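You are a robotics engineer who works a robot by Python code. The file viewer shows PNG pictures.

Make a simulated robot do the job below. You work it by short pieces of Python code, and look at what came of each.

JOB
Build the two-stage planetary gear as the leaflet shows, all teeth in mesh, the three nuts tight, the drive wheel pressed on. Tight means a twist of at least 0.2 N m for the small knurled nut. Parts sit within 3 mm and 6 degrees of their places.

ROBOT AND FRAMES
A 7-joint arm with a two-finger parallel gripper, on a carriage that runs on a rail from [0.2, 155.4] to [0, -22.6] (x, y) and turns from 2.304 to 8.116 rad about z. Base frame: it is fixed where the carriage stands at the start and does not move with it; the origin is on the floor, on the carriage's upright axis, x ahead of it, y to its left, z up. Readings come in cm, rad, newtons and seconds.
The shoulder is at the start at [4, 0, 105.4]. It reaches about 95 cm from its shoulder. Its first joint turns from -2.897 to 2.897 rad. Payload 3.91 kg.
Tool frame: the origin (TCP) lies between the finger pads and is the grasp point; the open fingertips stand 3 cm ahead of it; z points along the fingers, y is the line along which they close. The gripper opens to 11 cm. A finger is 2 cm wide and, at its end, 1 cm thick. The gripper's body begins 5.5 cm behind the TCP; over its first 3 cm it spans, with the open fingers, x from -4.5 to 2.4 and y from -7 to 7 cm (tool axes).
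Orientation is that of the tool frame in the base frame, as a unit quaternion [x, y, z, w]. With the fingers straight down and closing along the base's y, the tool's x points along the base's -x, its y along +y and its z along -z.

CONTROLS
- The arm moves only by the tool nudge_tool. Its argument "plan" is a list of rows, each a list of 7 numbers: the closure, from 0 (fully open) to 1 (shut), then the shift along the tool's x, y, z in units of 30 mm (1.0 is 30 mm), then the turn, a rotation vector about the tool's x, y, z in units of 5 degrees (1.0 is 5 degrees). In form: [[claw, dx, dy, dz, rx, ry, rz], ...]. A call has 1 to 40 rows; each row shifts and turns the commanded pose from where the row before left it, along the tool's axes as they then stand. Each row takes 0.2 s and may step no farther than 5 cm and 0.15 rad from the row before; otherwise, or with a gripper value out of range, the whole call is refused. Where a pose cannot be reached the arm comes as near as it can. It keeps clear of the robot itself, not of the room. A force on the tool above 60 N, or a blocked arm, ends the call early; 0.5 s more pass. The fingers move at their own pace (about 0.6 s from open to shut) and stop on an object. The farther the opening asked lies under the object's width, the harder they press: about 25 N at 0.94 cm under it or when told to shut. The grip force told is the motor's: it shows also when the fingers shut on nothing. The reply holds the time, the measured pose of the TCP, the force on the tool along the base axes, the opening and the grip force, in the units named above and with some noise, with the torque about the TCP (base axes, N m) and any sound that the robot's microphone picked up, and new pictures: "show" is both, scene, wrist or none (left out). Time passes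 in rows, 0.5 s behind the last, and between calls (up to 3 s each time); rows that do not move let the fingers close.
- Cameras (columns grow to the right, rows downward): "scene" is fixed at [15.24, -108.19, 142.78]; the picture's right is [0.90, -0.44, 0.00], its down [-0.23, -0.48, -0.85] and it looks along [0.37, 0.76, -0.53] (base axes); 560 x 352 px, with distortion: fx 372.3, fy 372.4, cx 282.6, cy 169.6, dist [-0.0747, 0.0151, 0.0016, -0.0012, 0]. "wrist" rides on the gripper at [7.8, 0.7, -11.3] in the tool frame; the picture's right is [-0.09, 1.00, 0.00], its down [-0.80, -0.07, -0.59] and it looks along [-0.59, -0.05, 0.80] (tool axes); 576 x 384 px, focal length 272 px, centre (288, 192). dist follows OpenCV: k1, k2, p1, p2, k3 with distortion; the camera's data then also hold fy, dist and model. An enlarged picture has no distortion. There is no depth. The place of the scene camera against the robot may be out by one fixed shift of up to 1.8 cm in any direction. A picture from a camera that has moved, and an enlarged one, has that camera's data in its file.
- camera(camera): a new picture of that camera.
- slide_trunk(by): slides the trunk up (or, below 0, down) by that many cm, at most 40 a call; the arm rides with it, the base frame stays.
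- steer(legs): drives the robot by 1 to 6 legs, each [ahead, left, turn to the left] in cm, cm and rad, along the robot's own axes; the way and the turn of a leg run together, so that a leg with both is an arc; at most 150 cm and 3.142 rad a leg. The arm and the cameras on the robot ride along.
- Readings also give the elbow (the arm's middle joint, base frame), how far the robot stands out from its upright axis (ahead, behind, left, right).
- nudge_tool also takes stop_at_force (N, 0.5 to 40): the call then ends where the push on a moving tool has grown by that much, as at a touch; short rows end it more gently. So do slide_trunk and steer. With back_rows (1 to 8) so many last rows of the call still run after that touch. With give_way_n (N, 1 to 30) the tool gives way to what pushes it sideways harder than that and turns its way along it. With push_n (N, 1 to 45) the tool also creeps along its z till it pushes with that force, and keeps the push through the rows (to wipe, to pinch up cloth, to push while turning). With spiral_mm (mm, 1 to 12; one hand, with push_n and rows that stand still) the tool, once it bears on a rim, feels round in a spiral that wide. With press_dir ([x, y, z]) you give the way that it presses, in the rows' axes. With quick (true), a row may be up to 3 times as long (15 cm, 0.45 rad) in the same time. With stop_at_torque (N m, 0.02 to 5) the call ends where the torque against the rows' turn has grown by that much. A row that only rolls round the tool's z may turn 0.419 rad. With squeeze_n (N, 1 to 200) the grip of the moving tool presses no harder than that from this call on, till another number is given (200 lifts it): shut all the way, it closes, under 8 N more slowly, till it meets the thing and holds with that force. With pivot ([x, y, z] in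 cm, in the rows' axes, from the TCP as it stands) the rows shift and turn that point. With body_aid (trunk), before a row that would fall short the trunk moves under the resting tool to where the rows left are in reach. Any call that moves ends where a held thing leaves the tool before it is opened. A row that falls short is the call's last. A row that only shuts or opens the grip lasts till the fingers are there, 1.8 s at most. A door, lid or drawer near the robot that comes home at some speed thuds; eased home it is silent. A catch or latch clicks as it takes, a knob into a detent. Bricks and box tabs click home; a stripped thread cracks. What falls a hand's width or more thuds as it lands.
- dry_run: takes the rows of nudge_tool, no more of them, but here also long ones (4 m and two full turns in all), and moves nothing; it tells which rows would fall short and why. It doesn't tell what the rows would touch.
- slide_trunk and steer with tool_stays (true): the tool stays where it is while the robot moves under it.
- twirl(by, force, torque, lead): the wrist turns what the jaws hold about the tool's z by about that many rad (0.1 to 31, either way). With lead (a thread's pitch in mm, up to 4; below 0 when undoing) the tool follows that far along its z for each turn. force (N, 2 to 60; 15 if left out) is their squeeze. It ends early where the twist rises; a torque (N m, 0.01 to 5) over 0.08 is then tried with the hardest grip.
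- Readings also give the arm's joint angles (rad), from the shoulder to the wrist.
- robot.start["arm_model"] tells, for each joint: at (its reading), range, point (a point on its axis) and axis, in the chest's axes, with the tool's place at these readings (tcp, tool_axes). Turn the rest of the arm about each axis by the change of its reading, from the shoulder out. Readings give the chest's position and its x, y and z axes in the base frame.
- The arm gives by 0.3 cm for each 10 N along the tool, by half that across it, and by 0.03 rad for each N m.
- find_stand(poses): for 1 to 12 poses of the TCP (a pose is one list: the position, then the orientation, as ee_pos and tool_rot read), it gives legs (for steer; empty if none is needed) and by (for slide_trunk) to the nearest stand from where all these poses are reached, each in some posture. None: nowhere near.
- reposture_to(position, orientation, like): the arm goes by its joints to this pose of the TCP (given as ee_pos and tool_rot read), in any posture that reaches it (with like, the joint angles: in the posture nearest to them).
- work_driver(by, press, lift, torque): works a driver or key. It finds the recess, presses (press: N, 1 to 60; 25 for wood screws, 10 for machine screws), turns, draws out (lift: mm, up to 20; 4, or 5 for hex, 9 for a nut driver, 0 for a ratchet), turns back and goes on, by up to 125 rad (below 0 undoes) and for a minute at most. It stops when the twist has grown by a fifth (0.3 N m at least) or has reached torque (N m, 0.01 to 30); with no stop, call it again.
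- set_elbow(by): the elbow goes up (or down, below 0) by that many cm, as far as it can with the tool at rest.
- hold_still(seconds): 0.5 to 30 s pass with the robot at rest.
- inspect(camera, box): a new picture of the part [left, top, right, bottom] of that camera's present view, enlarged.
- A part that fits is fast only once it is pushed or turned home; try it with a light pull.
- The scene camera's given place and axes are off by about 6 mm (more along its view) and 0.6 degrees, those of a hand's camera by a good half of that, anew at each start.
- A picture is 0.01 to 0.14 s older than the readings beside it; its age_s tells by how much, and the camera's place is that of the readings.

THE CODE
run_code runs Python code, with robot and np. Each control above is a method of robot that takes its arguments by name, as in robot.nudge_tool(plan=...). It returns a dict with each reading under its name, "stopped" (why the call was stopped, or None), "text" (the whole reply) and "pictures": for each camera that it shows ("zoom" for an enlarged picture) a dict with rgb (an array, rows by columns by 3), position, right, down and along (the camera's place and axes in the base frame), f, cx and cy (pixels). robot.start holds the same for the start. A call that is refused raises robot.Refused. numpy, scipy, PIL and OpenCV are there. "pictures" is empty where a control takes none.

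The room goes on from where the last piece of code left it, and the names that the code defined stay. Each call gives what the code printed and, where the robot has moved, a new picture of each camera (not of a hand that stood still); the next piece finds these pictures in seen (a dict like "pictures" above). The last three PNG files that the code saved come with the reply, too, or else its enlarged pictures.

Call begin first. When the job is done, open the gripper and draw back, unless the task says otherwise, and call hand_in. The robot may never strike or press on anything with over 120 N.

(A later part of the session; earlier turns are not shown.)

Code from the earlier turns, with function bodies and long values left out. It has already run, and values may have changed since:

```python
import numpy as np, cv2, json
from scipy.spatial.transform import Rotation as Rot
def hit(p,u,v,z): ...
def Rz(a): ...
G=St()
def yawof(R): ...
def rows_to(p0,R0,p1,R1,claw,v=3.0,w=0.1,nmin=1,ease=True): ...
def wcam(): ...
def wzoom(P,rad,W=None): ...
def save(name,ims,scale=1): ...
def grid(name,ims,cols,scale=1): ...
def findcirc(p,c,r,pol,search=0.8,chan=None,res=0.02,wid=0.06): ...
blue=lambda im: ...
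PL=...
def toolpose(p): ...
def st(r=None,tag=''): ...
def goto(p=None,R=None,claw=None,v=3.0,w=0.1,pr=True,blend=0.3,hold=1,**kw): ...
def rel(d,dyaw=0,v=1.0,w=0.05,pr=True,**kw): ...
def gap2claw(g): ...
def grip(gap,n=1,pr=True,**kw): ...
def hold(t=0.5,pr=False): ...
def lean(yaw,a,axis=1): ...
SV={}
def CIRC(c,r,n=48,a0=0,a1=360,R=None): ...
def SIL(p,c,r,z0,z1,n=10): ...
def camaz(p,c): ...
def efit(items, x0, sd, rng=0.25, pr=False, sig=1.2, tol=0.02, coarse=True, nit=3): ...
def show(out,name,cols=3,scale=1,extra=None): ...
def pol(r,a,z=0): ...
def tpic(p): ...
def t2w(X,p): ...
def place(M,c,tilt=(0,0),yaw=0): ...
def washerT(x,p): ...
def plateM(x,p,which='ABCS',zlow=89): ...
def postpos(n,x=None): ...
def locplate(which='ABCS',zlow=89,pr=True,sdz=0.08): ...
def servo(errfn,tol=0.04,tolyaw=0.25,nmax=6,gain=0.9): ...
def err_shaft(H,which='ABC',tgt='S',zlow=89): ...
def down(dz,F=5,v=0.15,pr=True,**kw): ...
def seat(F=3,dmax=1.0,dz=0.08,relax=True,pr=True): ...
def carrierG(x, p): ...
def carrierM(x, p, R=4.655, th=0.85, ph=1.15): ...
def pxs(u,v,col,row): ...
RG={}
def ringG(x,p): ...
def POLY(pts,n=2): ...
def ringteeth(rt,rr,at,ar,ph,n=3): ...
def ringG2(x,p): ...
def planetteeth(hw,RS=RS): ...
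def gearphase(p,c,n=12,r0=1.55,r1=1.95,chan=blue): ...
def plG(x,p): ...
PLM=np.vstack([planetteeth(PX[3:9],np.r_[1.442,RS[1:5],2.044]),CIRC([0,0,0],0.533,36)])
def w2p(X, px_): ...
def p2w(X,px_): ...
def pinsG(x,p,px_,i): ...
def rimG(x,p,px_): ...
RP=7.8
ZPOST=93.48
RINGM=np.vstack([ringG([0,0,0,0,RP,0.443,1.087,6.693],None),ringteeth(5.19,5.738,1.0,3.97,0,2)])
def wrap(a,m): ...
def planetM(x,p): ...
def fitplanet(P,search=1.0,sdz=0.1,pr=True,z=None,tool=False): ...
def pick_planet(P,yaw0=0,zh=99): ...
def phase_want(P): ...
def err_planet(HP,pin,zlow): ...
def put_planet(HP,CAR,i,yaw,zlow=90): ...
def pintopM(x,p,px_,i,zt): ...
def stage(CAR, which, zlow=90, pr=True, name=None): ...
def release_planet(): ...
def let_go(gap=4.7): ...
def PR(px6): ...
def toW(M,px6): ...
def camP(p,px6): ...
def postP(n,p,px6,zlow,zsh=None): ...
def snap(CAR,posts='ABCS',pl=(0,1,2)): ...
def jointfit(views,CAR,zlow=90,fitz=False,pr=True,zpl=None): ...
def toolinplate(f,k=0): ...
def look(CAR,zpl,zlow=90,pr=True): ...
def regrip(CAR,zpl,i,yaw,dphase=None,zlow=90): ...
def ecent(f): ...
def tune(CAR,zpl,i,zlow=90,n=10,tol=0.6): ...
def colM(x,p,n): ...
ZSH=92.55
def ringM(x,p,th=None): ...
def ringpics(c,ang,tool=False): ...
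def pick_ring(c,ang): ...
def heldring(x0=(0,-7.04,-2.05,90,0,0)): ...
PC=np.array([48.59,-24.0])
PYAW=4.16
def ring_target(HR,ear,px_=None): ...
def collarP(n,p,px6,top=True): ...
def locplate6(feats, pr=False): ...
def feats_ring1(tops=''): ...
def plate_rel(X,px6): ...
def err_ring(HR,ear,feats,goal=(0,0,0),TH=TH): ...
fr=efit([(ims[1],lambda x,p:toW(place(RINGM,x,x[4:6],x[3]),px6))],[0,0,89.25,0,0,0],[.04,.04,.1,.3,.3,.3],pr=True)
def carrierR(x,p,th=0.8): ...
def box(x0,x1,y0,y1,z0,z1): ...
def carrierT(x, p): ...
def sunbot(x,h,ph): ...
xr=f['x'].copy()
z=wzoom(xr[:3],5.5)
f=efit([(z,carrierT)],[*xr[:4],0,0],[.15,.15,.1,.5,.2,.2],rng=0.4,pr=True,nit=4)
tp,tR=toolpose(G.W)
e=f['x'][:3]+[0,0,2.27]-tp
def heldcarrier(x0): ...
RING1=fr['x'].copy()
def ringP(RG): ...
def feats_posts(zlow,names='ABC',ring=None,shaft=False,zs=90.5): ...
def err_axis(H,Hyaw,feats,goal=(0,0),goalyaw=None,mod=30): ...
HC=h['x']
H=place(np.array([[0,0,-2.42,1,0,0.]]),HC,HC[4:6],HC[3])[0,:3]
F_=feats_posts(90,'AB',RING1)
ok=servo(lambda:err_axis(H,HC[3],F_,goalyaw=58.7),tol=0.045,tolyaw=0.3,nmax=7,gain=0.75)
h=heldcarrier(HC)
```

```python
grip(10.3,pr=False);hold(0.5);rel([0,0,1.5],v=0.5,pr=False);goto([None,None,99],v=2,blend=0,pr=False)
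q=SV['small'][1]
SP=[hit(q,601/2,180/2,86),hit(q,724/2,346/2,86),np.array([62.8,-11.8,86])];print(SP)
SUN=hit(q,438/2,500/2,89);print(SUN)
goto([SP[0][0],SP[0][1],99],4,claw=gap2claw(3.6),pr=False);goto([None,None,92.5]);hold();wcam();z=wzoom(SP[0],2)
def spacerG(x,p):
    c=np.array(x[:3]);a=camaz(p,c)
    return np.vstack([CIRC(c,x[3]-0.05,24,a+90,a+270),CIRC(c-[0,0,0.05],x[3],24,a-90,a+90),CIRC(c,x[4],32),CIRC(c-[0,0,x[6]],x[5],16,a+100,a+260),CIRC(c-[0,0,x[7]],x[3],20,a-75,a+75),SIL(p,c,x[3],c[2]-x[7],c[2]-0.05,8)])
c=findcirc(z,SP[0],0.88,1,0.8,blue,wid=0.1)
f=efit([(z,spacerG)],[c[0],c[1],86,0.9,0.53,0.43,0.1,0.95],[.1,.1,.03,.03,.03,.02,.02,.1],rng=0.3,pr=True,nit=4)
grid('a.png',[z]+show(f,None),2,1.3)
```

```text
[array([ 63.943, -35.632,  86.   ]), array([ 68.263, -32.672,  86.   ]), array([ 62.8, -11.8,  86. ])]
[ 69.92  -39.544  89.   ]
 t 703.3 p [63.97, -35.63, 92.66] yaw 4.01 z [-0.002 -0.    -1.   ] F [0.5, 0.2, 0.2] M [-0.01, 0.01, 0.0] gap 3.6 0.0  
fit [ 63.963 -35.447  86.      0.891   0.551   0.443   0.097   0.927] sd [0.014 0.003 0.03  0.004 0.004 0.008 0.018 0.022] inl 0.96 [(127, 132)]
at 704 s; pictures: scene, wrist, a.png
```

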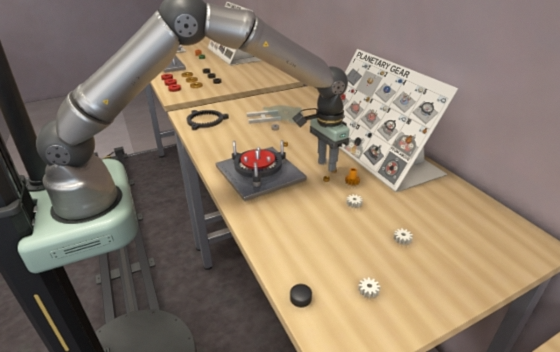

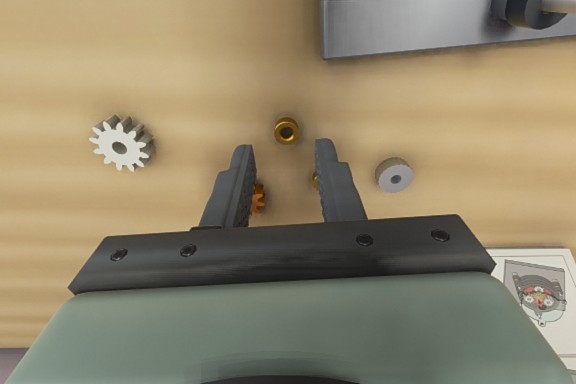

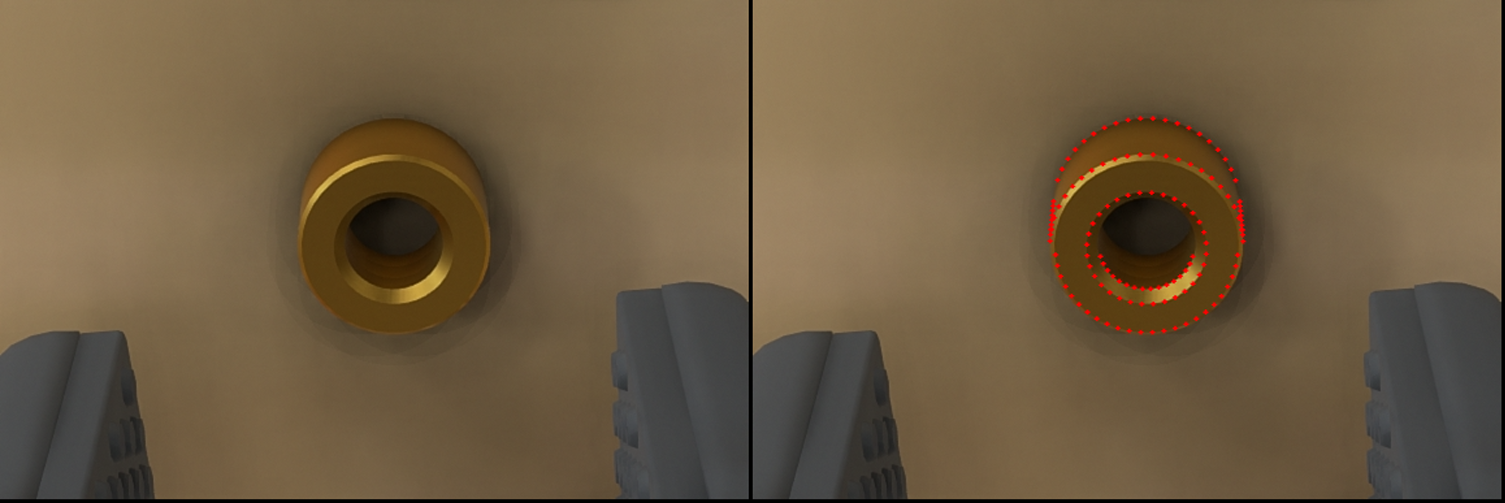

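```python
def spacerM(x,p):
    t=x[3:5] if len(x)>3 else (0,0);q=dict(position=Rot.from_rotvec(np.radians([t[0],t[1],0])).as_matrix().T@(p['position']-np.array(x[:3])))
    return place(spacerG([0,0,0,0.898,0.555,0.446,0.1,0.935],q),x,t,0)
def pick_round(P,model,r0,yaw,opening,ztcp,close,zh=99,z1=92.5,z2=1.6,rad=2,pol_=1,chan=blue):
    goto([None,None,max(G.cp[2],zh)],pr=False) if G.cp[2]<zh-0.5 and np.linalg.norm(G.cp[:2]-P[:2])>1 else None
    if np.linalg.norm(G.cp[:2]-P[:2])>1: goto([P[0],P[1],zh],yaw,claw=gap2claw(opening),pr=False)
    goto([P[0],P[1],z1],yaw,claw=gap2claw(opening),pr=False);hold();wcam();z=wzoom(P,rad+0.8)
    c=findcirc(z,P,r0,pol_,1.0,chan,wid=0.1)
    f=efit([(z,model)],c,[.1,.1,.08],rng=0.3,pr=True)
    if f['inl']<0.6: return f,None
    goto([f['x'][0],f['x'][1],ztcp+z2],v=1.5,pr=False);hold();wcam();z=wzoom(f['x'],rad)
    f=efit([(z,model)],[*f['x'][:2],P[2]],[.1,.1,.06],rng=0.3,pr=True);e=(f['x']-toolpose(G.W)[0])[:2]
    if f['inl']<0.6 or np.linalg.norm(e)>0.5: return f,None
    r=goto([G.cp[0]+e[0],G.cp[1]+e[1],ztcp],v=0.35,blend=0,stop_at_force=5,pr=False)
    if r['stopped']: st(r);return f,None
    grip(close,pr=False);hold(0.5,True);dz=P[2]-G.cp[2];rel([0,0,3],pr=False);hold();wcam()
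    z=tpic(wzoom(t2w([0,0,dz],G.W),rad))
    return f,efit([(z,model)],[0,0,dz,0,0],[.1,.05,.06,.5,1.5],rng=0.3,pr=True)
def put_spacer(HS,n,yaw,ring,zring):
    c=pol(RP,120*'CBA'.index(n));T=postpos(n);H=place(np.array([[0,0,-1.0,1,0,0.]]),HS,HS[3:5],0)[0,:3]
    goto([None,None,99.5],pr=False);goto([T[0],T[1],99.5],yaw,pr=False);goto([None,None,ZPOST+0.4-H[2]],v=1,pr=False)
    F_=feats_posts(zring+1.2,'ABC',ring,True,91.5)
    if not servo(lambda:err_axis(H,0,F_,goal=c),tol=0.06,nmax=5,gain=0.8): return False
    if down(1.3,4,0.12): return False
    if down(G.cp[2]-(zring+0.25-H[2]),7,0.3): return False
    if not seat(1.5,0.8,0.08): return False
    wcam();err_axis(H,0,F_,goal=c);print()
    grip(2.6,pr=False);hold(0.3);goto([None,None,99],v=1.5,blend=0,pr=False);return True
f,h=pick_round(np.array([63.96,-35.45,85.95]),spacerM,0.89,-20,3.4,88.1,0.5)
if h:
    print(put_spacer(h['x'],'A',-26,RING1,89.28));hold();wcam()
    grid('a.png',show(h,None)+show(G.pf,None)+[wzoom(postpos('A')-[0,0,2.5],3)],3,0.9)
```

```text
fit [ 64.069 -35.373  85.911] sd [0.017 0.008 0.041] inl 0.98 [(129, 132)]
fit [ 64.235 -35.359  85.899] sd [0.016 0.008 0.034] inl 0.97 [(128, 132)]
 t 710.4 p [63.95, -35.42, 88.27] yaw -19.92 z [ 0.     0.002 -1.   ] F [-0.09, -0.35, 0.12] M [-0.02, 0.0, 0.01] gap 1.62 24.7  
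fit [-0.074  0.011 -2.265  0.016 -0.176] sd [0.02  0.005 0.036 0.398 0.559] inl 0.93 [(123, 132)]
  at [-3.95  -6.627 93.784] ang -30.05 inl 0.77  err [ 0.059 -0.124] yaw 0.00
  at [-3.865 -6.678 93.775] ang -30.06 inl 0.75  err [-0.029 -0.08 ] yaw 0.00
  at [-3.918 -6.761 93.771] ang -30.06 inl 0.73  err [0.018 0.008] yaw 0.00
down: z 96.57 (aim 96.57) xy [ 45.37 -31.01] F [-0.23, 0.36, -0.34] M [0.01, -0.02, -0.01] gap 1.62 STOP stopped in row 7: the force on the tool chang
False
at 723 s; pictures: scene, wrist, a.png
```

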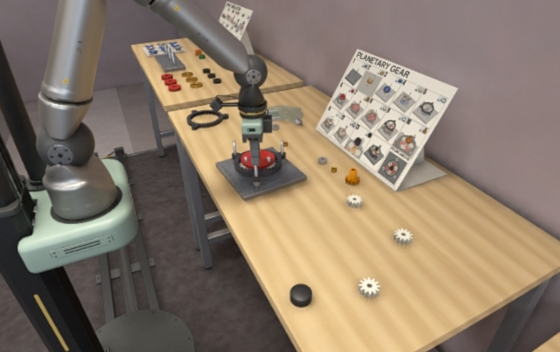

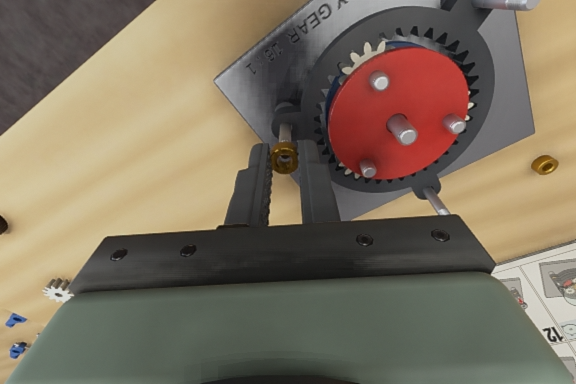

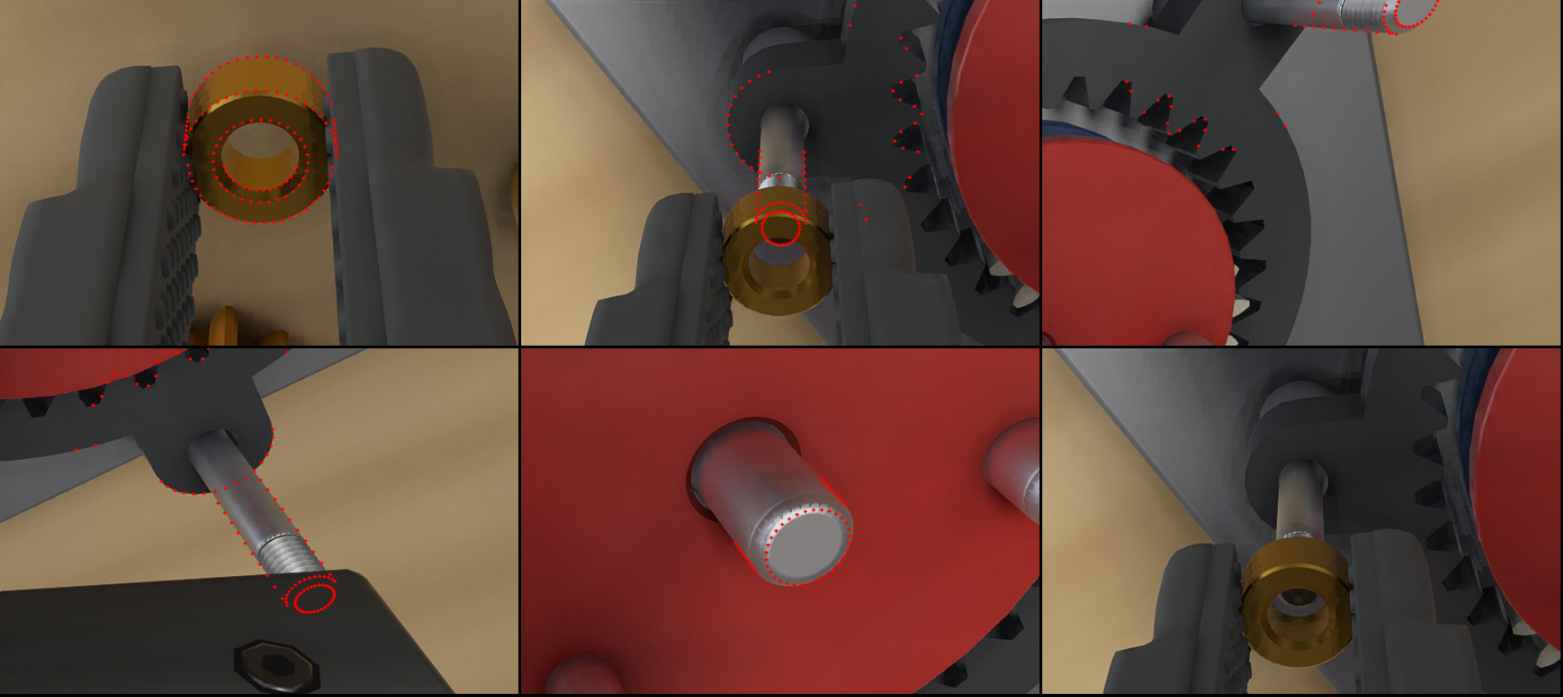

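```python
def slide(z,F=6,v=0.25,Fb=5,tries=4):
    for k in range(tries):
        if G.cp[2]-z<0.05: return True
        if not down(G.cp[2]-z,F,v): return True
        if seat(Fb,min(0.45,max(0.05,G.cp[2]-z)),0.09): print('blocked');return False
    return G.cp[2]-z<0.05
def finish_spacer(H,n,ring,zring):
    c=pol(RP,120*'CBA'.index(n));F_=feats_posts(zring+1.2,'ABC',ring,True,91.5)
    if not slide(ZPOST-0.8-H[2],4,0.12): return False
    if not slide(zring+0.25-H[2],7,0.3): return False
    if not seat(1.5,0.8,0.08): return False
    wcam();err_axis(H,0,F_,goal=c);print()
    grip(2.6,pr=False);hold(0.5);goto([None,None,99],v=1.5,blend=0,pr=False);return True
def put_spacer(HS,n,yaw,ring,zring):
    c=pol(RP,120*'CBA'.index(n));T=postpos(n);H=place(np.array([[0,0,-1.0,1,0,0.]]),HS,HS[3:5],0)[0,:3]
    goto([None,None,99.5],pr=False);goto([T[0],T[1],99.5],yaw,pr=False);goto([None,None,ZPOST+0.4-H[2]],v=1,pr=False)
    F_=feats_posts(zring+1.2,'ABC',ring,True,91.5)
    if not servo(lambda:err_axis(H,0,F_,goal=c),tol=0.06,nmax=5,gain=0.8): return False
    return finish_spacer(H,n,ring,zring)
HS=h['x'];H=np.r_[HS[:2],HS[2]-1.0]
print(seat(5,0.5,0.09))
ok=finish_spacer(H,'A',RING1,89.28);print(ok)
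hold();wcam();save('a.png',wzoom(postpos('A')-[0,0,2.5],3),1.5)
```

```text
seat [(96.67, [-1.13, 1.07, -0.23]), (96.63, [-0.42, 0.47, -0.07]), (96.44, [0.05, 0.06, 0.04]), (96.44, [0.2, -0.11, -0.21]), (96.28, [-0.16, -0.16, 0.13]), (96.19, [-0.1, 0.2, -0.59])]
False
down: z 96.16 (aim 95.94) xy [ 45.22 -31.19] F [-0.17, 0.11, -0.09] M [-0.01, -0.01, 0.03] gap 1.62 
down: z 93.08 (aim 92.79) xy [ 45.28 -30.99] F [-2.29, 1.92, 1.11] M [0.02, 0.06, 0.03] gap 1.62 
seat [(92.87, [-0.17, 0.66, 0.09]), (92.87, [-0.32, 0.4, -0.23]), (92.82, [-0.11, -0.11, -0.16]), (92.68, [0.16, 0.41, 0.33]), (92.67, [-2.32, 0.91, 3.17])]
  at [-3.908 -6.758 89.41 ] ang -30.05 inl 0.77
True
at 743 s; pictures: scene, wrist, a.png
```

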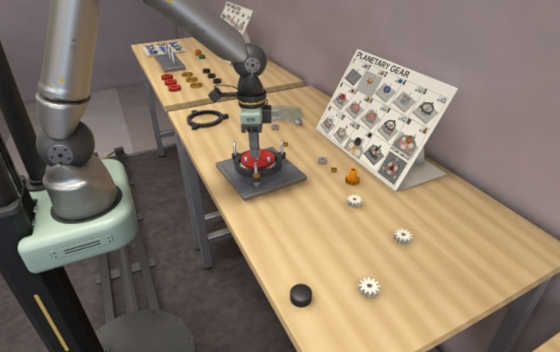

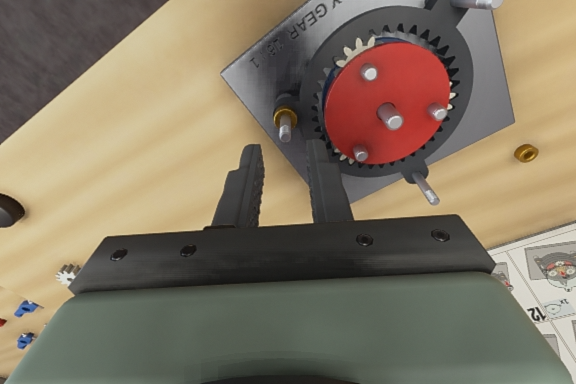

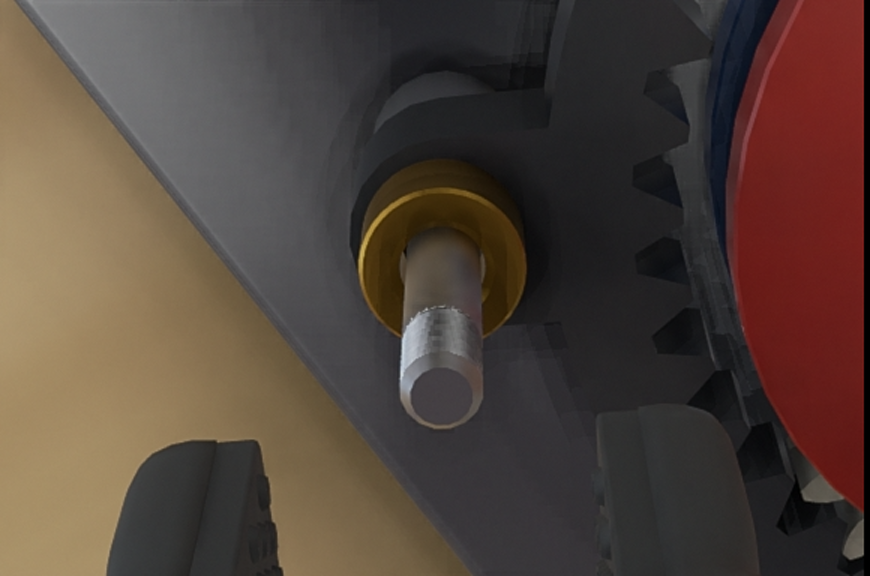

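```python
ims=[]
for P,yp,n,yaw in [(np.array([68.3,-32.5,85.92]),-10,'C',-86),(np.array([62.8,-11.8,85.92]),20,'B',34)]:
    f,h=pick_round(P,spacerM,0.89,yp,3.4,88.1,0.5)
    if not h or h['inl']<0.6: ims+=show(h or f,None);print('pick failed');break
    ok=put_spacer(h['x'],n,yaw,RING1,89.28);print(n,ok);hold();wcam();ims.append(wzoom(postpos(n)-[0,0,2.5],3))
    if not ok: break
grid('a.png',ims,2,1.2)
```

```text
fit [ 68.613 -32.471  85.859] sd [0.018 0.005 0.042] inl 0.96 [(127, 132)]
fit [ 68.569 -32.384  85.865] sd [0.017 0.006 0.035] inl 0.98 [(130, 132)]
 t 752.5 p [68.55, -32.3, 88.14] yaw -10.33 z [-0.006  0.001 -1.   ] F [0.0, -0.08, -0.26] M [-0.01, -0.02, 0.01] gap 1.57 25.2  
fit [-0.033  0.006 -2.267  0.076 -0.248] sd [0.019 0.004 0.035 0.393 0.53 ] inl 0.98 [(129, 132)]
  at [ 7.747  0.125 93.934] ang -89.74 inl 0.77  err [ 0.062 -0.121] yaw 0.00
  at [ 7.781 -0.013 94.028] ang -89.75 inl 0.72  err [0.018 0.014] yaw 0.00
down: z 96.66 (aim 96.65) xy [ 56.51 -23.49] F [-0.21, 0.29, 0.12] M [0.01, -0.01, -0.03] gap 1.57 STOP stopped in row 9: the force on the tool chang
seat [(96.69, [-0.06, 0.09, 0.25]), (96.48, [-1.31, 2.7, 0.85]), (96.29, [0.25, 0.7, -0.14]), (96.26, [0.08, 0.34, -0.1]), (96.06, [0.18, -0.05, -0.19])]
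down: z 95.97 (aim 95.95) xy [ 56.48 -23.43] F [-0.68, 0.12, -0.35] M [-0.01, 0.01, 0.0] gap 1.57 
down: z 92.98 (aim 92.80) xy [ 56.37 -23.42] F [-2.81, 1.35, 1.05] M [0.04, 0.09, 0.0] gap 1.57 
seat [(92.72, [-2.97, 1.15, 1.25]), (92.68, [-2.86, 1.04, 1.27]), (92.65, [-1.36, 0.47, 2.44])]
  at [ 7.871  0.02  89.352] ang -89.74 inl 0.77
C True
fit [ 63.02  -12.144  85.938] sd [0.019 0.005 0.044] inl 0.92 [(121, 132)]
fit [ 62.906 -12.09   85.89 ] sd [0.017 0.005 0.036] inl 0.95 [(126, 132)]
 t 793.9 p [62.85, -12.14, 88.26] yaw 19.58 z [-0.006 -0.003 -1.   ] F [-0.19, -0.36, -0.03] M [0.04, 0.01, 0.0] gap 1.6 24.7  
fit [-0.021  0.007 -2.298  0.012 -0.018] sd [0.02  0.005 0.036 0.403 0.521] inl 0.91 [(120, 132)]
  at [-3.907  6.658 93.824] ang 29.63 inl 0.74  err [-0.     0.097] yaw 0.00
  at [-3.907  6.658 93.823] ang 29.63 inl 0.72  err [-0.     0.097] yaw 0.00
  at [-3.913  6.843 93.824] ang 29.62 inl 0.70  err [ 0.019 -0.087] yaw 0.00
  at [-3.874  6.703 93.819] ang 29.62 inl 0.71  err [-0.03  0.05] yaw 0.00
down: z 95.96 (aim 95.98) xy [ 44.21 -17.57] F [0.19, -0.4, 0.02] M [0.02, -0.02, 0.0] gap 1.59 
down: z 93.02 (aim 92.83) xy [ 44.04 -17.45] F [-2.07, -2.53, 0.89] M [-0.07, 0.07, 0.01] gap 1.59 
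seat [(92.63, [-0.23, -0.33, 0.41]), (92.63, [-0.32, -0.33, 2.58])]
  at [-3.913  6.777 89.39 ] ang 29.63 inl 0.73
B True
at 817 s; pictures: scene, wrist, a.png
```

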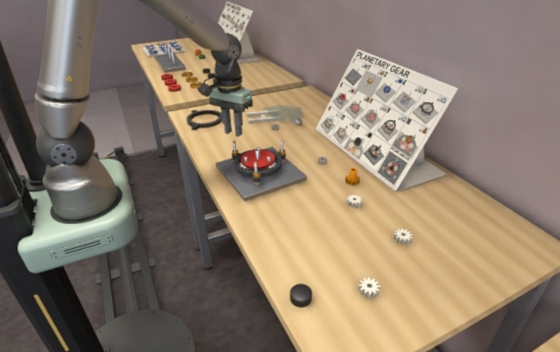

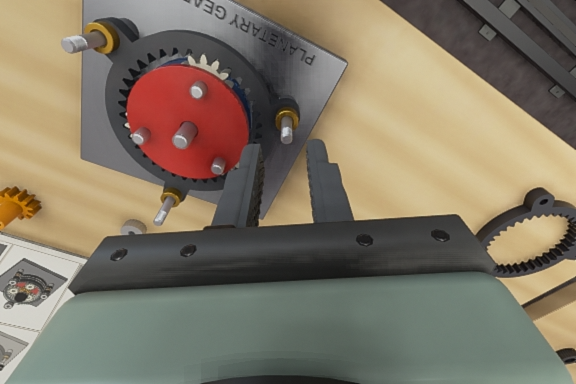

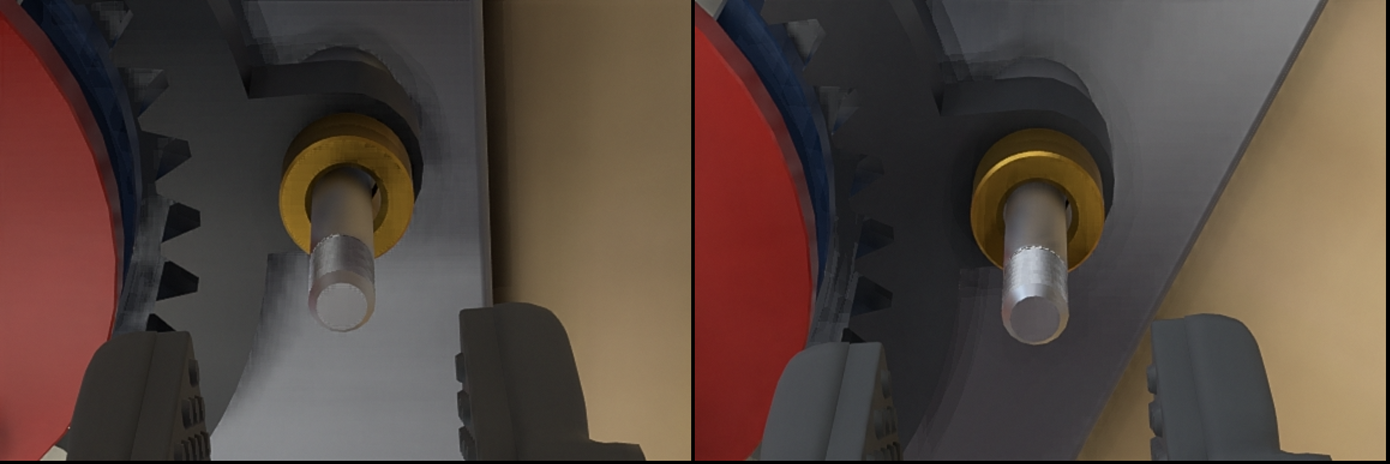

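```python
F2=feats_posts(90.6,'ABC',RING1,True,90.8)
CV=[]
for yaw in (4,-56,-116):
    goto(np.r_[PC-pol(0.5,yaw)[:2],98.5],yaw,claw=0,pr=False);hold();wcam();pf=locplate6(F2,True)
    zs=[wzoom(p2w(pol(3.6,59+120*i,90.8),pf['x'][:4]),1.8) for i in range(3)]+[wzoom([*PC,90.2],5.5)]
    sp=[wzoom(postpos(n)-[0,0,3],1.8) for n in 'ABC']
    CV.append((pf['x'],zs,sp))
def carP(x,p,px6): return toW(carrierT(x,camP(p,px6)),px6)
f=efit([(z,lambda x,p,px6=px6:carP(x,p,px6)) for px6,zs,sp in CV for z in zs],[0,0,90.22,58.8,0,0],[.03,.03,.07,.4,.2,.2],rng=0.15,pr=True,nit=4);CAR2=f['x'][:4].copy()
for k,n in enumerate('ABC'):
    c=pol(RP,120*'CBA'.index(n),90.28)
    g=efit([(sp[k],lambda x,p,px6=px6:toW(spacerM(x,camP(p,px6)),px6)) for px6,zs,sp in CV],c,[.03,.03,.08],rng=0.15);print(n,g['x']-c*[1,1,0],g['inl'])
```

```text
fit [ 48.551 -24.016   0.083   4.126  -0.015   0.04 ] sd [0.003 0.002 0.007 0.022 0.057 0.044] inl 0.89 [(93, 103), (96, 103), (23, 33), (47, 52)]
fit [ 48.615 -24.141   0.029   4.183  -0.03   -0.029] sd [0.002 0.003 0.007 0.016 0.054 0.046] inl 0.88 [(90, 100), (88, 90), (80, 104), (47, 52)]
fit [ 48.564 -23.987   0.009   4.182   0.014   0.053] sd [0.002 0.002 0.007 0.022 0.047 0.056] inl 0.88 [(23, 32), (96, 103), (99, 106), (40, 52)]
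fit [ 0.008 -0.011 90.191 58.941 -0.015 -0.176] sd [0.001 0.001 0.003 0.023 0.05  0.049] inl 0.73 [(67, 77), (66, 84), (65, 77), (150, 250), (64, 75), (59, 71), (63, 67), (151, 250), (69, 84), (64, 76), (67, 76), (164, 250)]
A [ 0.048 -0.044 90.257] 0.7146464646464646
B [ 0.05   0.048 90.268] 0.8068181818181818
C [ 0.057 -0.025 90.266] 0.7752525252525253
at 826 s; pictures: scene, wrist, 1774_zoom.png, 1775_zoom.png, 1776_zoom.png
```

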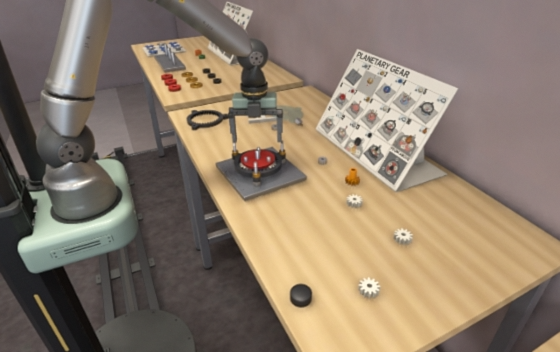

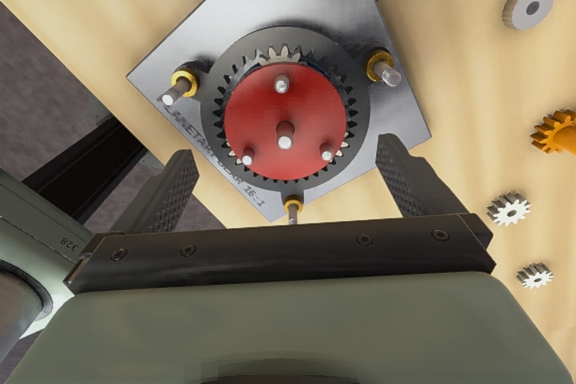

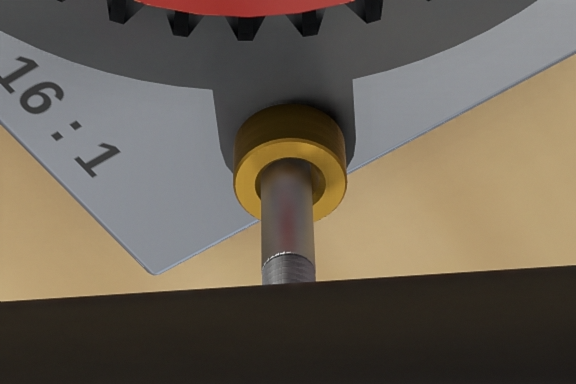

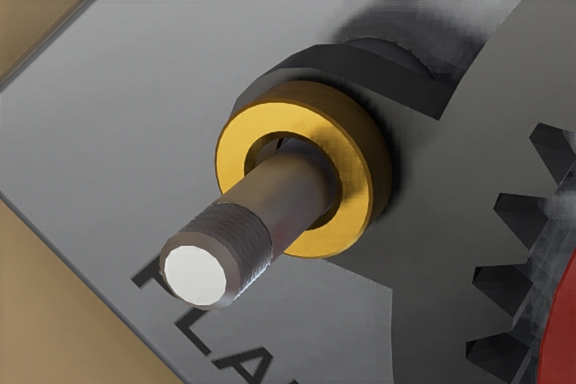

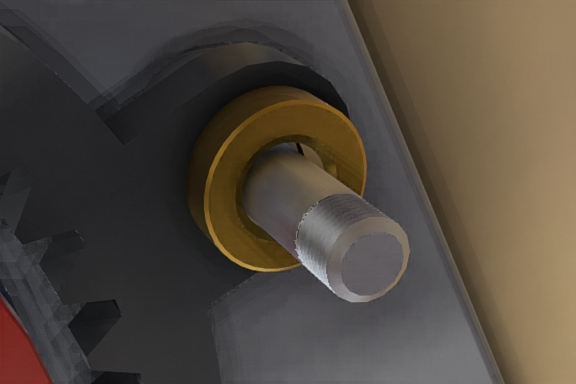

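```python
c,a=RG['ring2']
g=efit([(SV['ring2'][1],lambda x,p:np.vstack([place(ringG([0,0,0,0,RP,0.443,1.087,6.693],None),x,(0,0),x[3]),place(ringteeth(5.19,5.738,1.0,3.97,x[4],2),x,(0,0),x[3])]))],[c[0],c[1],86.25,a,0],[.1,.1,.08,.4,2],rng=0.4,pr=True,nit=4);RING2T=g['x'][:4].copy()
ZPL2=CAR2[2]+1.38
def jointfit(views,CAR,zlow=90,fitz=False,pr=True,zpl=None,have=(0,1,2),ring=None):
    x0=[CAR[0],CAR[1],CAR[3]];sd=[.04,.04,.8];px_,d=views[0]
    fc=efit([(d[i],lambda x,p,i=i:pintopM(x,p,px_,i,CAR[2])) for i in range(3) if i in d],x0,[.02,.02,1.2],rng=0.25);x0=list(fc['x'])
    for i in range(3):
        Q=np.r_[x0[:2],0]+pol(3.6,x0[2]+120*i,zpl);ph=0
        if i in have:
            P=p2w(Q,px_);f=efit([(d[i],planetM)],[*P,gearphase(d[i],P)],[.04,.04,0.02,2],rng=0.15);Q=w2p(f['x'][:3],px_);ph=f['x'][3]-px_[3]
        x0+=[Q[0],Q[1],ph];sd+=[.04,.04,.6]
    x0+=[zpl,ZSH,CAR[2]+1.25];sd+=[.06,.06,.06] if fitz else [1e-4]*3
    items=[]
    def pm(x,p,i,s6):
        q=np.r_[x[:2],0]+pol(3.6,x[2]+120*i,x[14]);o=[CIRC(q,0.4,24)]
        if i in have: o.append(place(PLM,[x[3+3*i],x[4+3*i],x[12]],(0,0),x[5+3*i]))
        else: cp_=camP(p,x[s6]);a=camaz(cp_,q);o+=[SIL(cp_,q,0.5,q[2]-1.2,q[2]-0.3,8),CIRC(q-[0,0,1.25],0.5,12,a-75,a+75)]
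        return toW(np.vstack(o),x[s6])
    def om(x,p,n,s6):
        o=[postP(n,p,x[s6],zlow,x[13])]
        if ring is not None and n!='S':
            c=pol(RP,120*'CBA'.index(n));M=ringP(ring);dd=np.linalg.norm(M[:,:2]-c[:2],axis=1);o.append(M[(dd<2.8)&(dd>0.95)])
        return toW(np.vstack(o),x[s6])
    for k,(px_,d) in enumerate(views):
        x0+=list(px_)+[0,0];sd+=[.05,.05,.05,.15,.12,.12];s6=slice(15+6*k,21+6*k)
        for n in d:
            items.append((d[n],(lambda x,p,n=n,s6=s6:om(x,p,n,s6)) if isinstance(n,str) else (lambda x,p,i=n,s6=s6:pm(x,p,i,s6))))
    f=efit(items,x0,sd,rng=0.07,coarse=False,nit=3);x=f['x'];E=[]
    for i in have:
        Q=x[3+3*i:5+3*i];pin=x[:2]+pol(3.6,x[2]+120*i)[:2];E.append(wrap(x[5+3*i]-phase_want(Q-x[:2]),30))
        if pr: print(' planet',i,Q,'off pin',Q-pin,'err %.2f, about carrier centre %.2f'%(wrap(x[5+3*i]-phase_want(Q),30),E[-1]))
    if pr: print(' carrier',x[:3],'z',x[12:15],'inl %.2f'%f['inl'])
    f['E']=np.array(E);return f
def look(CAR,zpl,zlow=90.7,pr=True,have=(0,1,2)):
    v_=snap(CAR);f=jointfit([v_],CAR,zlow,zpl=zpl,pr=pr,have=have,ring=RING1);CAR[:2]=f['x'][:2];CAR[3]=f['x'][2];G.jf=f;return f
def put_planet(HP,CAR,i,yaw):
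    pin=np.r_[CAR[:2],0]+pol(3.6,CAR[3]+120*i,CAR[2]+1.25);T=p2w(pin,[*PC,0,PYAW])
    yaw=yaw+wrap(phase_want(pin)+PYAW-HP[3]-yaw,30)
    goto([None,None,99.5],pr=False);goto([T[0],T[1],99.5],yaw,pr=False)
    goto([None,None,T[2]+0.35-(HP[2]-1.3)],v=1.5,pr=False);hold();wcam()
    f=fitplanet(t2w(HP[:3],G.W),0.3,tool=True);HP=f['x']
    if f['inl']<0.7: print('lost?');return False
    H=np.r_[HP[:2],HP[2]-1.3]
    if not servo(lambda:err_axis(H,HP[3],F2,goal=pin,goalyaw=phase_want(pin)),tol=0.045,tolyaw=0.4,nmax=7,gain=0.75): return False
    if not slide(CAR[2]+0.3-H[2],5,0.1): return False
    return seat(0.8,0.6,0.07)
f=pick_planet(PL['pl4'],0)
if f:
    ok=put_planet(f['x'],CAR2,0,64);print(ok)
    if ok: f=look(CAR2,ZPL2,have=(0,));show(f,'a.png',3,0.9)
```

```text
fit [ 45.127  19.293  86.217 -13.837  -0.026] sd [0.003 0.002 0.007 0.026 0.036] inl 0.95 [(403, 426)]
fit [ 64.907 -47.733  86.198   8.291] sd [0.014 0.003 0.034 0.077] inl 0.97 [(175, 180)]
fit [ 64.968 -47.735  86.262   8.336] sd [0.015 0.004 0.03  0.082] inl 0.97 [(174, 180)]
off [-0.095 -0.105] -0.1783518478483508
 t 838.4 p [64.87, -47.74, 88.12] yaw -7.00 z [-0.002  0.    -1.   ] F [0.26, -0.15, 0.22] M [0.03, -0.03, 0.02] gap 3.86 24.5  
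fit [  0.024  -0.003  -1.945 -14.736   0.011   0.036] sd [0.02  0.004 0.033 0.124 0.289 0.32 ] inl 0.93 [(168, 180)]
fit [ 0.032 -0.005 -1.957 15.249 -0.044 -0.018] sd [0.02  0.004 0.033 0.124 0.285 0.316] inl 0.96 [(173, 180)]
  at [ 1.813  3.105 91.832] ang 77.59 inl 0.87  err [ 0.054 -0.028] yaw -0.07
  at [ 1.899  3.052 91.823] ang 77.59 inl 0.89  err [-0.035  0.018] yaw -0.07
down: z 93.96 (aim 93.75) xy [ 50.38 -20.83] F [0.09, -0.01, -0.38] M [-0.02, 0.03, -0.04] gap 3.86 
seat [(93.67, [-0.09, -0.04, -0.26]), (93.66, [0.0, -0.34, 0.06]), (93.51, [-0.04, 0.03, -0.03]), (93.51, [-0.09, 0.17, -0.2]), (93.49, [-0.08, 0.02, 0.27]), (93.48, [-0.11, 0.2, 2.55])]
True
 planet 0 [1.918 3.088] off pin [-0.017  0.041] err -1.13, about carrier centre -0.16
 carrier [ 0.031 -0.008 58.078] z [91.571 92.55  91.441] inl 0.90
at 860 s; pictures: scene, wrist, a.png
```

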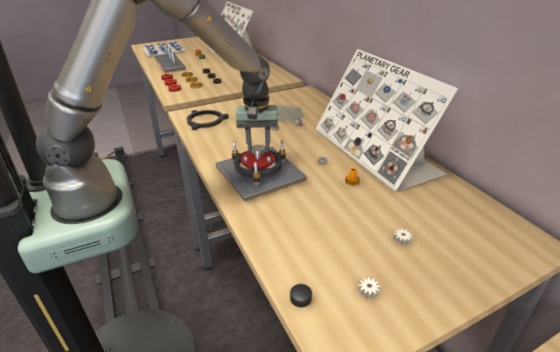

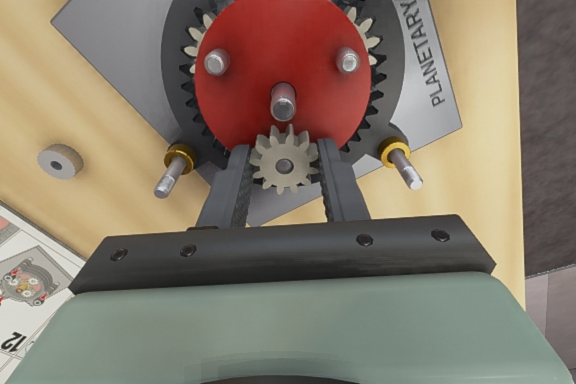

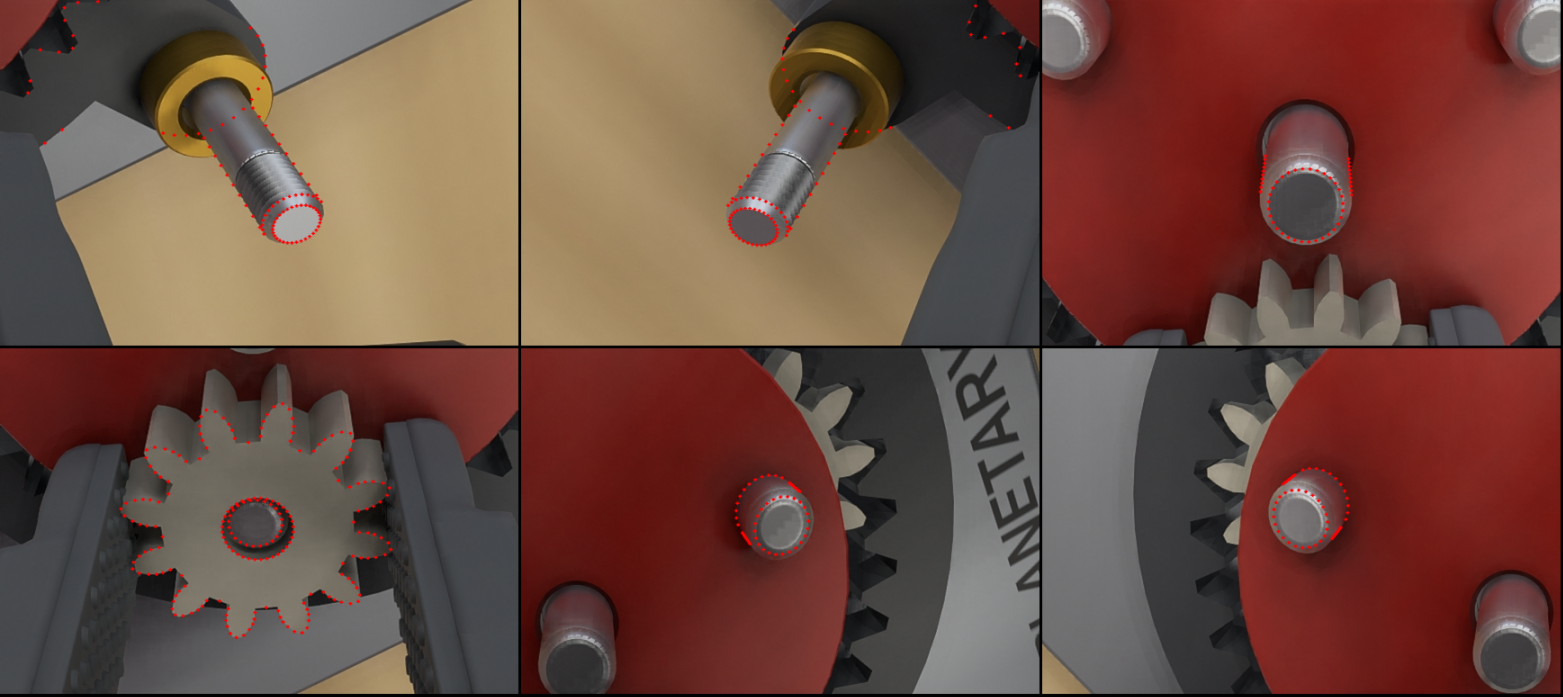

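```python
def let_go(gap=4.7):
    grip(gap,pr=False);hold(0.5);rel([0,0,1.5],v=0.5,pr=False);goto([None,None,99.5],v=2,blend=0,pr=False)
let_go();look(CAR2,ZPL2,have=(0,))
goto([50,-50,100],-30,pr=False)
f=pick_planet(PL['pl6'],-90)
if f:
    HP=f['x'];goto([None,None,99.5],pr=False);goto([46,-45,99.5],-130,pr=False)
    ok=put_planet(HP,CAR2,1,-176);print(ok)
    if ok:
        f=look(CAR2,ZPL2,have=(0,1))
        d=f['E'][0]-f['E'][1]
        if 0.4<abs(d)<5: rel([0,0,0],d,pr=False);f=look(CAR2,ZPL2,have=(0,1))
        show(f,'a.png',3,0.9)
```

```text
planet 0 [1.916 3.088] off pin [-0.013  0.043] err -1.04, about carrier centre -0.15
 carrier [ 0.026 -0.011 58.094] z [91.571 92.55  91.441] inl 0.95
fit [ 51.331 -71.715  86.149  -2.273] sd [0.003 0.014 0.033 0.074] inl 0.99 [(178, 180)]
fit [ 51.394 -71.666  86.157  -2.278] sd [0.003 0.015 0.028 0.078] inl 0.99 [(178, 180)]
off [ 0.034 -0.126] 0.07017799370127875
 t 878.3 p [51.26, -71.86, 88.08] yaw -77.34 z [-0.     0.003 -1.   ] F [0.35, -0.09, -0.3] M [-0.02, 0.0, 0.0] gap 3.86 25.2  
fit [ -0.014   0.001  -1.933 -14.89   -0.061  -0.165] sd [0.02  0.003 0.033 0.115 0.279 0.311] inl 0.97 [(174, 180)]
fit [-0.019 -0.    -1.928 15.09  -0.096 -0.143] sd [0.019 0.003 0.032 0.119 0.281 0.307] inl 0.99 [(178, 180)]
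  at [-3.532  0.11  91.789] ang -161.50 inl 0.89  err [-0.04  -0.005] yaw -0.02
down: z 93.80 (aim 93.72) xy [ 44.98 -24.35] F [-0.22, 0.3, -0.03] M [-0.02, -0.03, -0.01] gap 3.86 
seat [(93.73, [-2.13, 0.17, -0.11]), (93.47, [-0.79, 0.29, 0.24]), (93.64, [-1.31, -0.33, 0.16]), (93.42, [-0.38, 0.24, 1.36])]
True
 planet 0 [1.842 3.136] off pin [-0.048  0.091] err 3.31, about carrier centre 4.03
 planet 1 [-3.525  0.052] off pin [ 0.062 -0.013] err 1.86, about carrier centre 1.03
 carrier [ 0.012 -0.026 58.556] z [91.571 92.55  91.441] inl 0.90
 planet 0 [1.831 3.14 ] off pin [-0.044  0.101] err 3.81, about carrier centre 5.02
 planet 1 [-3.538  0.037] off pin [0.043 0.016] err 5.20, about carrier centre 3.77
 carrier [ 0.018 -0.045 58.953] z [91.571 92.55  91.441] inl 0.91
at 901 s; pictures: scene, wrist, a.png
```

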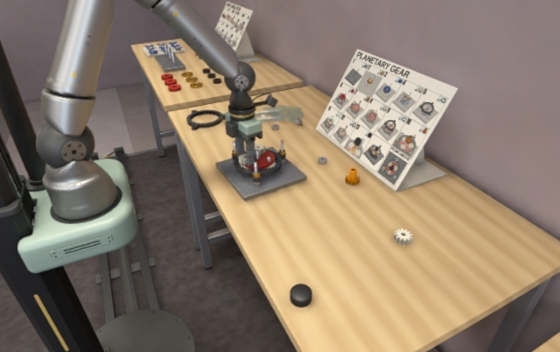

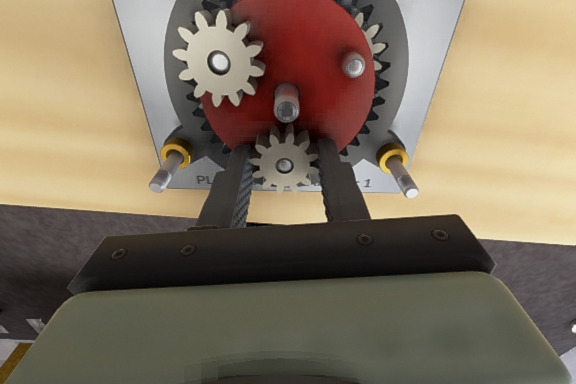

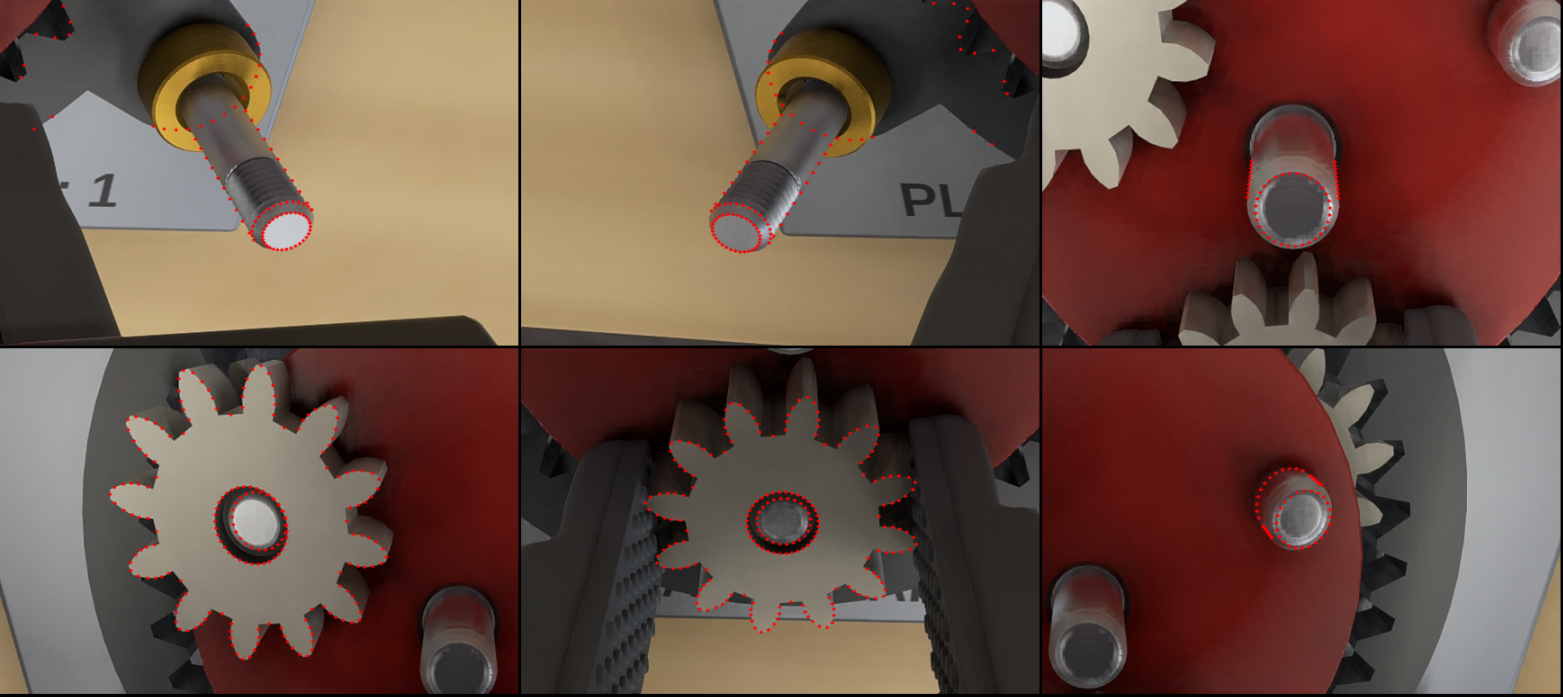

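```python
rel([0,0,0],-1.2,pr=False);f=look(CAR2,ZPL2,have=(0,1))
let_go();f=look(CAR2,ZPL2,have=(0,1))
goto([48,-40,100],-100,pr=False);goto([58,-55,99],-33,claw=gap2claw(5.6),pr=False)
for a in (0,-3,-5,-8):
    R_=lean(-33,a);P_=PL['pl5']+[0,0,-1.05]-R_[:,2]*2.95
    print(a,robot.dry_run(plan=rows_to(G.cp,G.cR,P_+[0,0,3],R_,G.claw)+rows_to(P_+[0,0,3],R_,P_,R_,G.claw))['text'])
```

```text
planet 0 [1.832 3.135] off pin [-0.059  0.093] err 3.66, about carrier centre 4.87
 planet 1 [-3.526  0.052] off pin [0.05 0.01] err 3.76, about carrier centre 2.60
 carrier [ 0.023 -0.036 58.756] z [91.571 92.55  91.441] inl 0.92
 planet 0 [1.864 3.125] off pin [0.005 0.045] err 2.30, about carrier centre 3.67
 planet 1 [-3.536  0.012] off pin [0.028 0.01 ] err 5.15, about carrier centre 4.39
 carrier [ 0.036 -0.024 59.586] z [91.571 92.55  91.441] inl 0.93
0 would fall short: row 7 (row 7: the arm is stretched; short by 1.2 cm and 0.0 rad; no clear posture reaches the last pose from here; it does with the tool turned by [0.105, -0.506, 0.0] rad about the base axes; with body_aid the robot looks for a place from which the rows are in reach)
-3 every row is in reach
-5 every row is in reach
-8 every row is in reach
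at 913 s; pictures: scene, wrist, 1914_zoom.png, 1915_zoom.png, 1916_zoom.png
```

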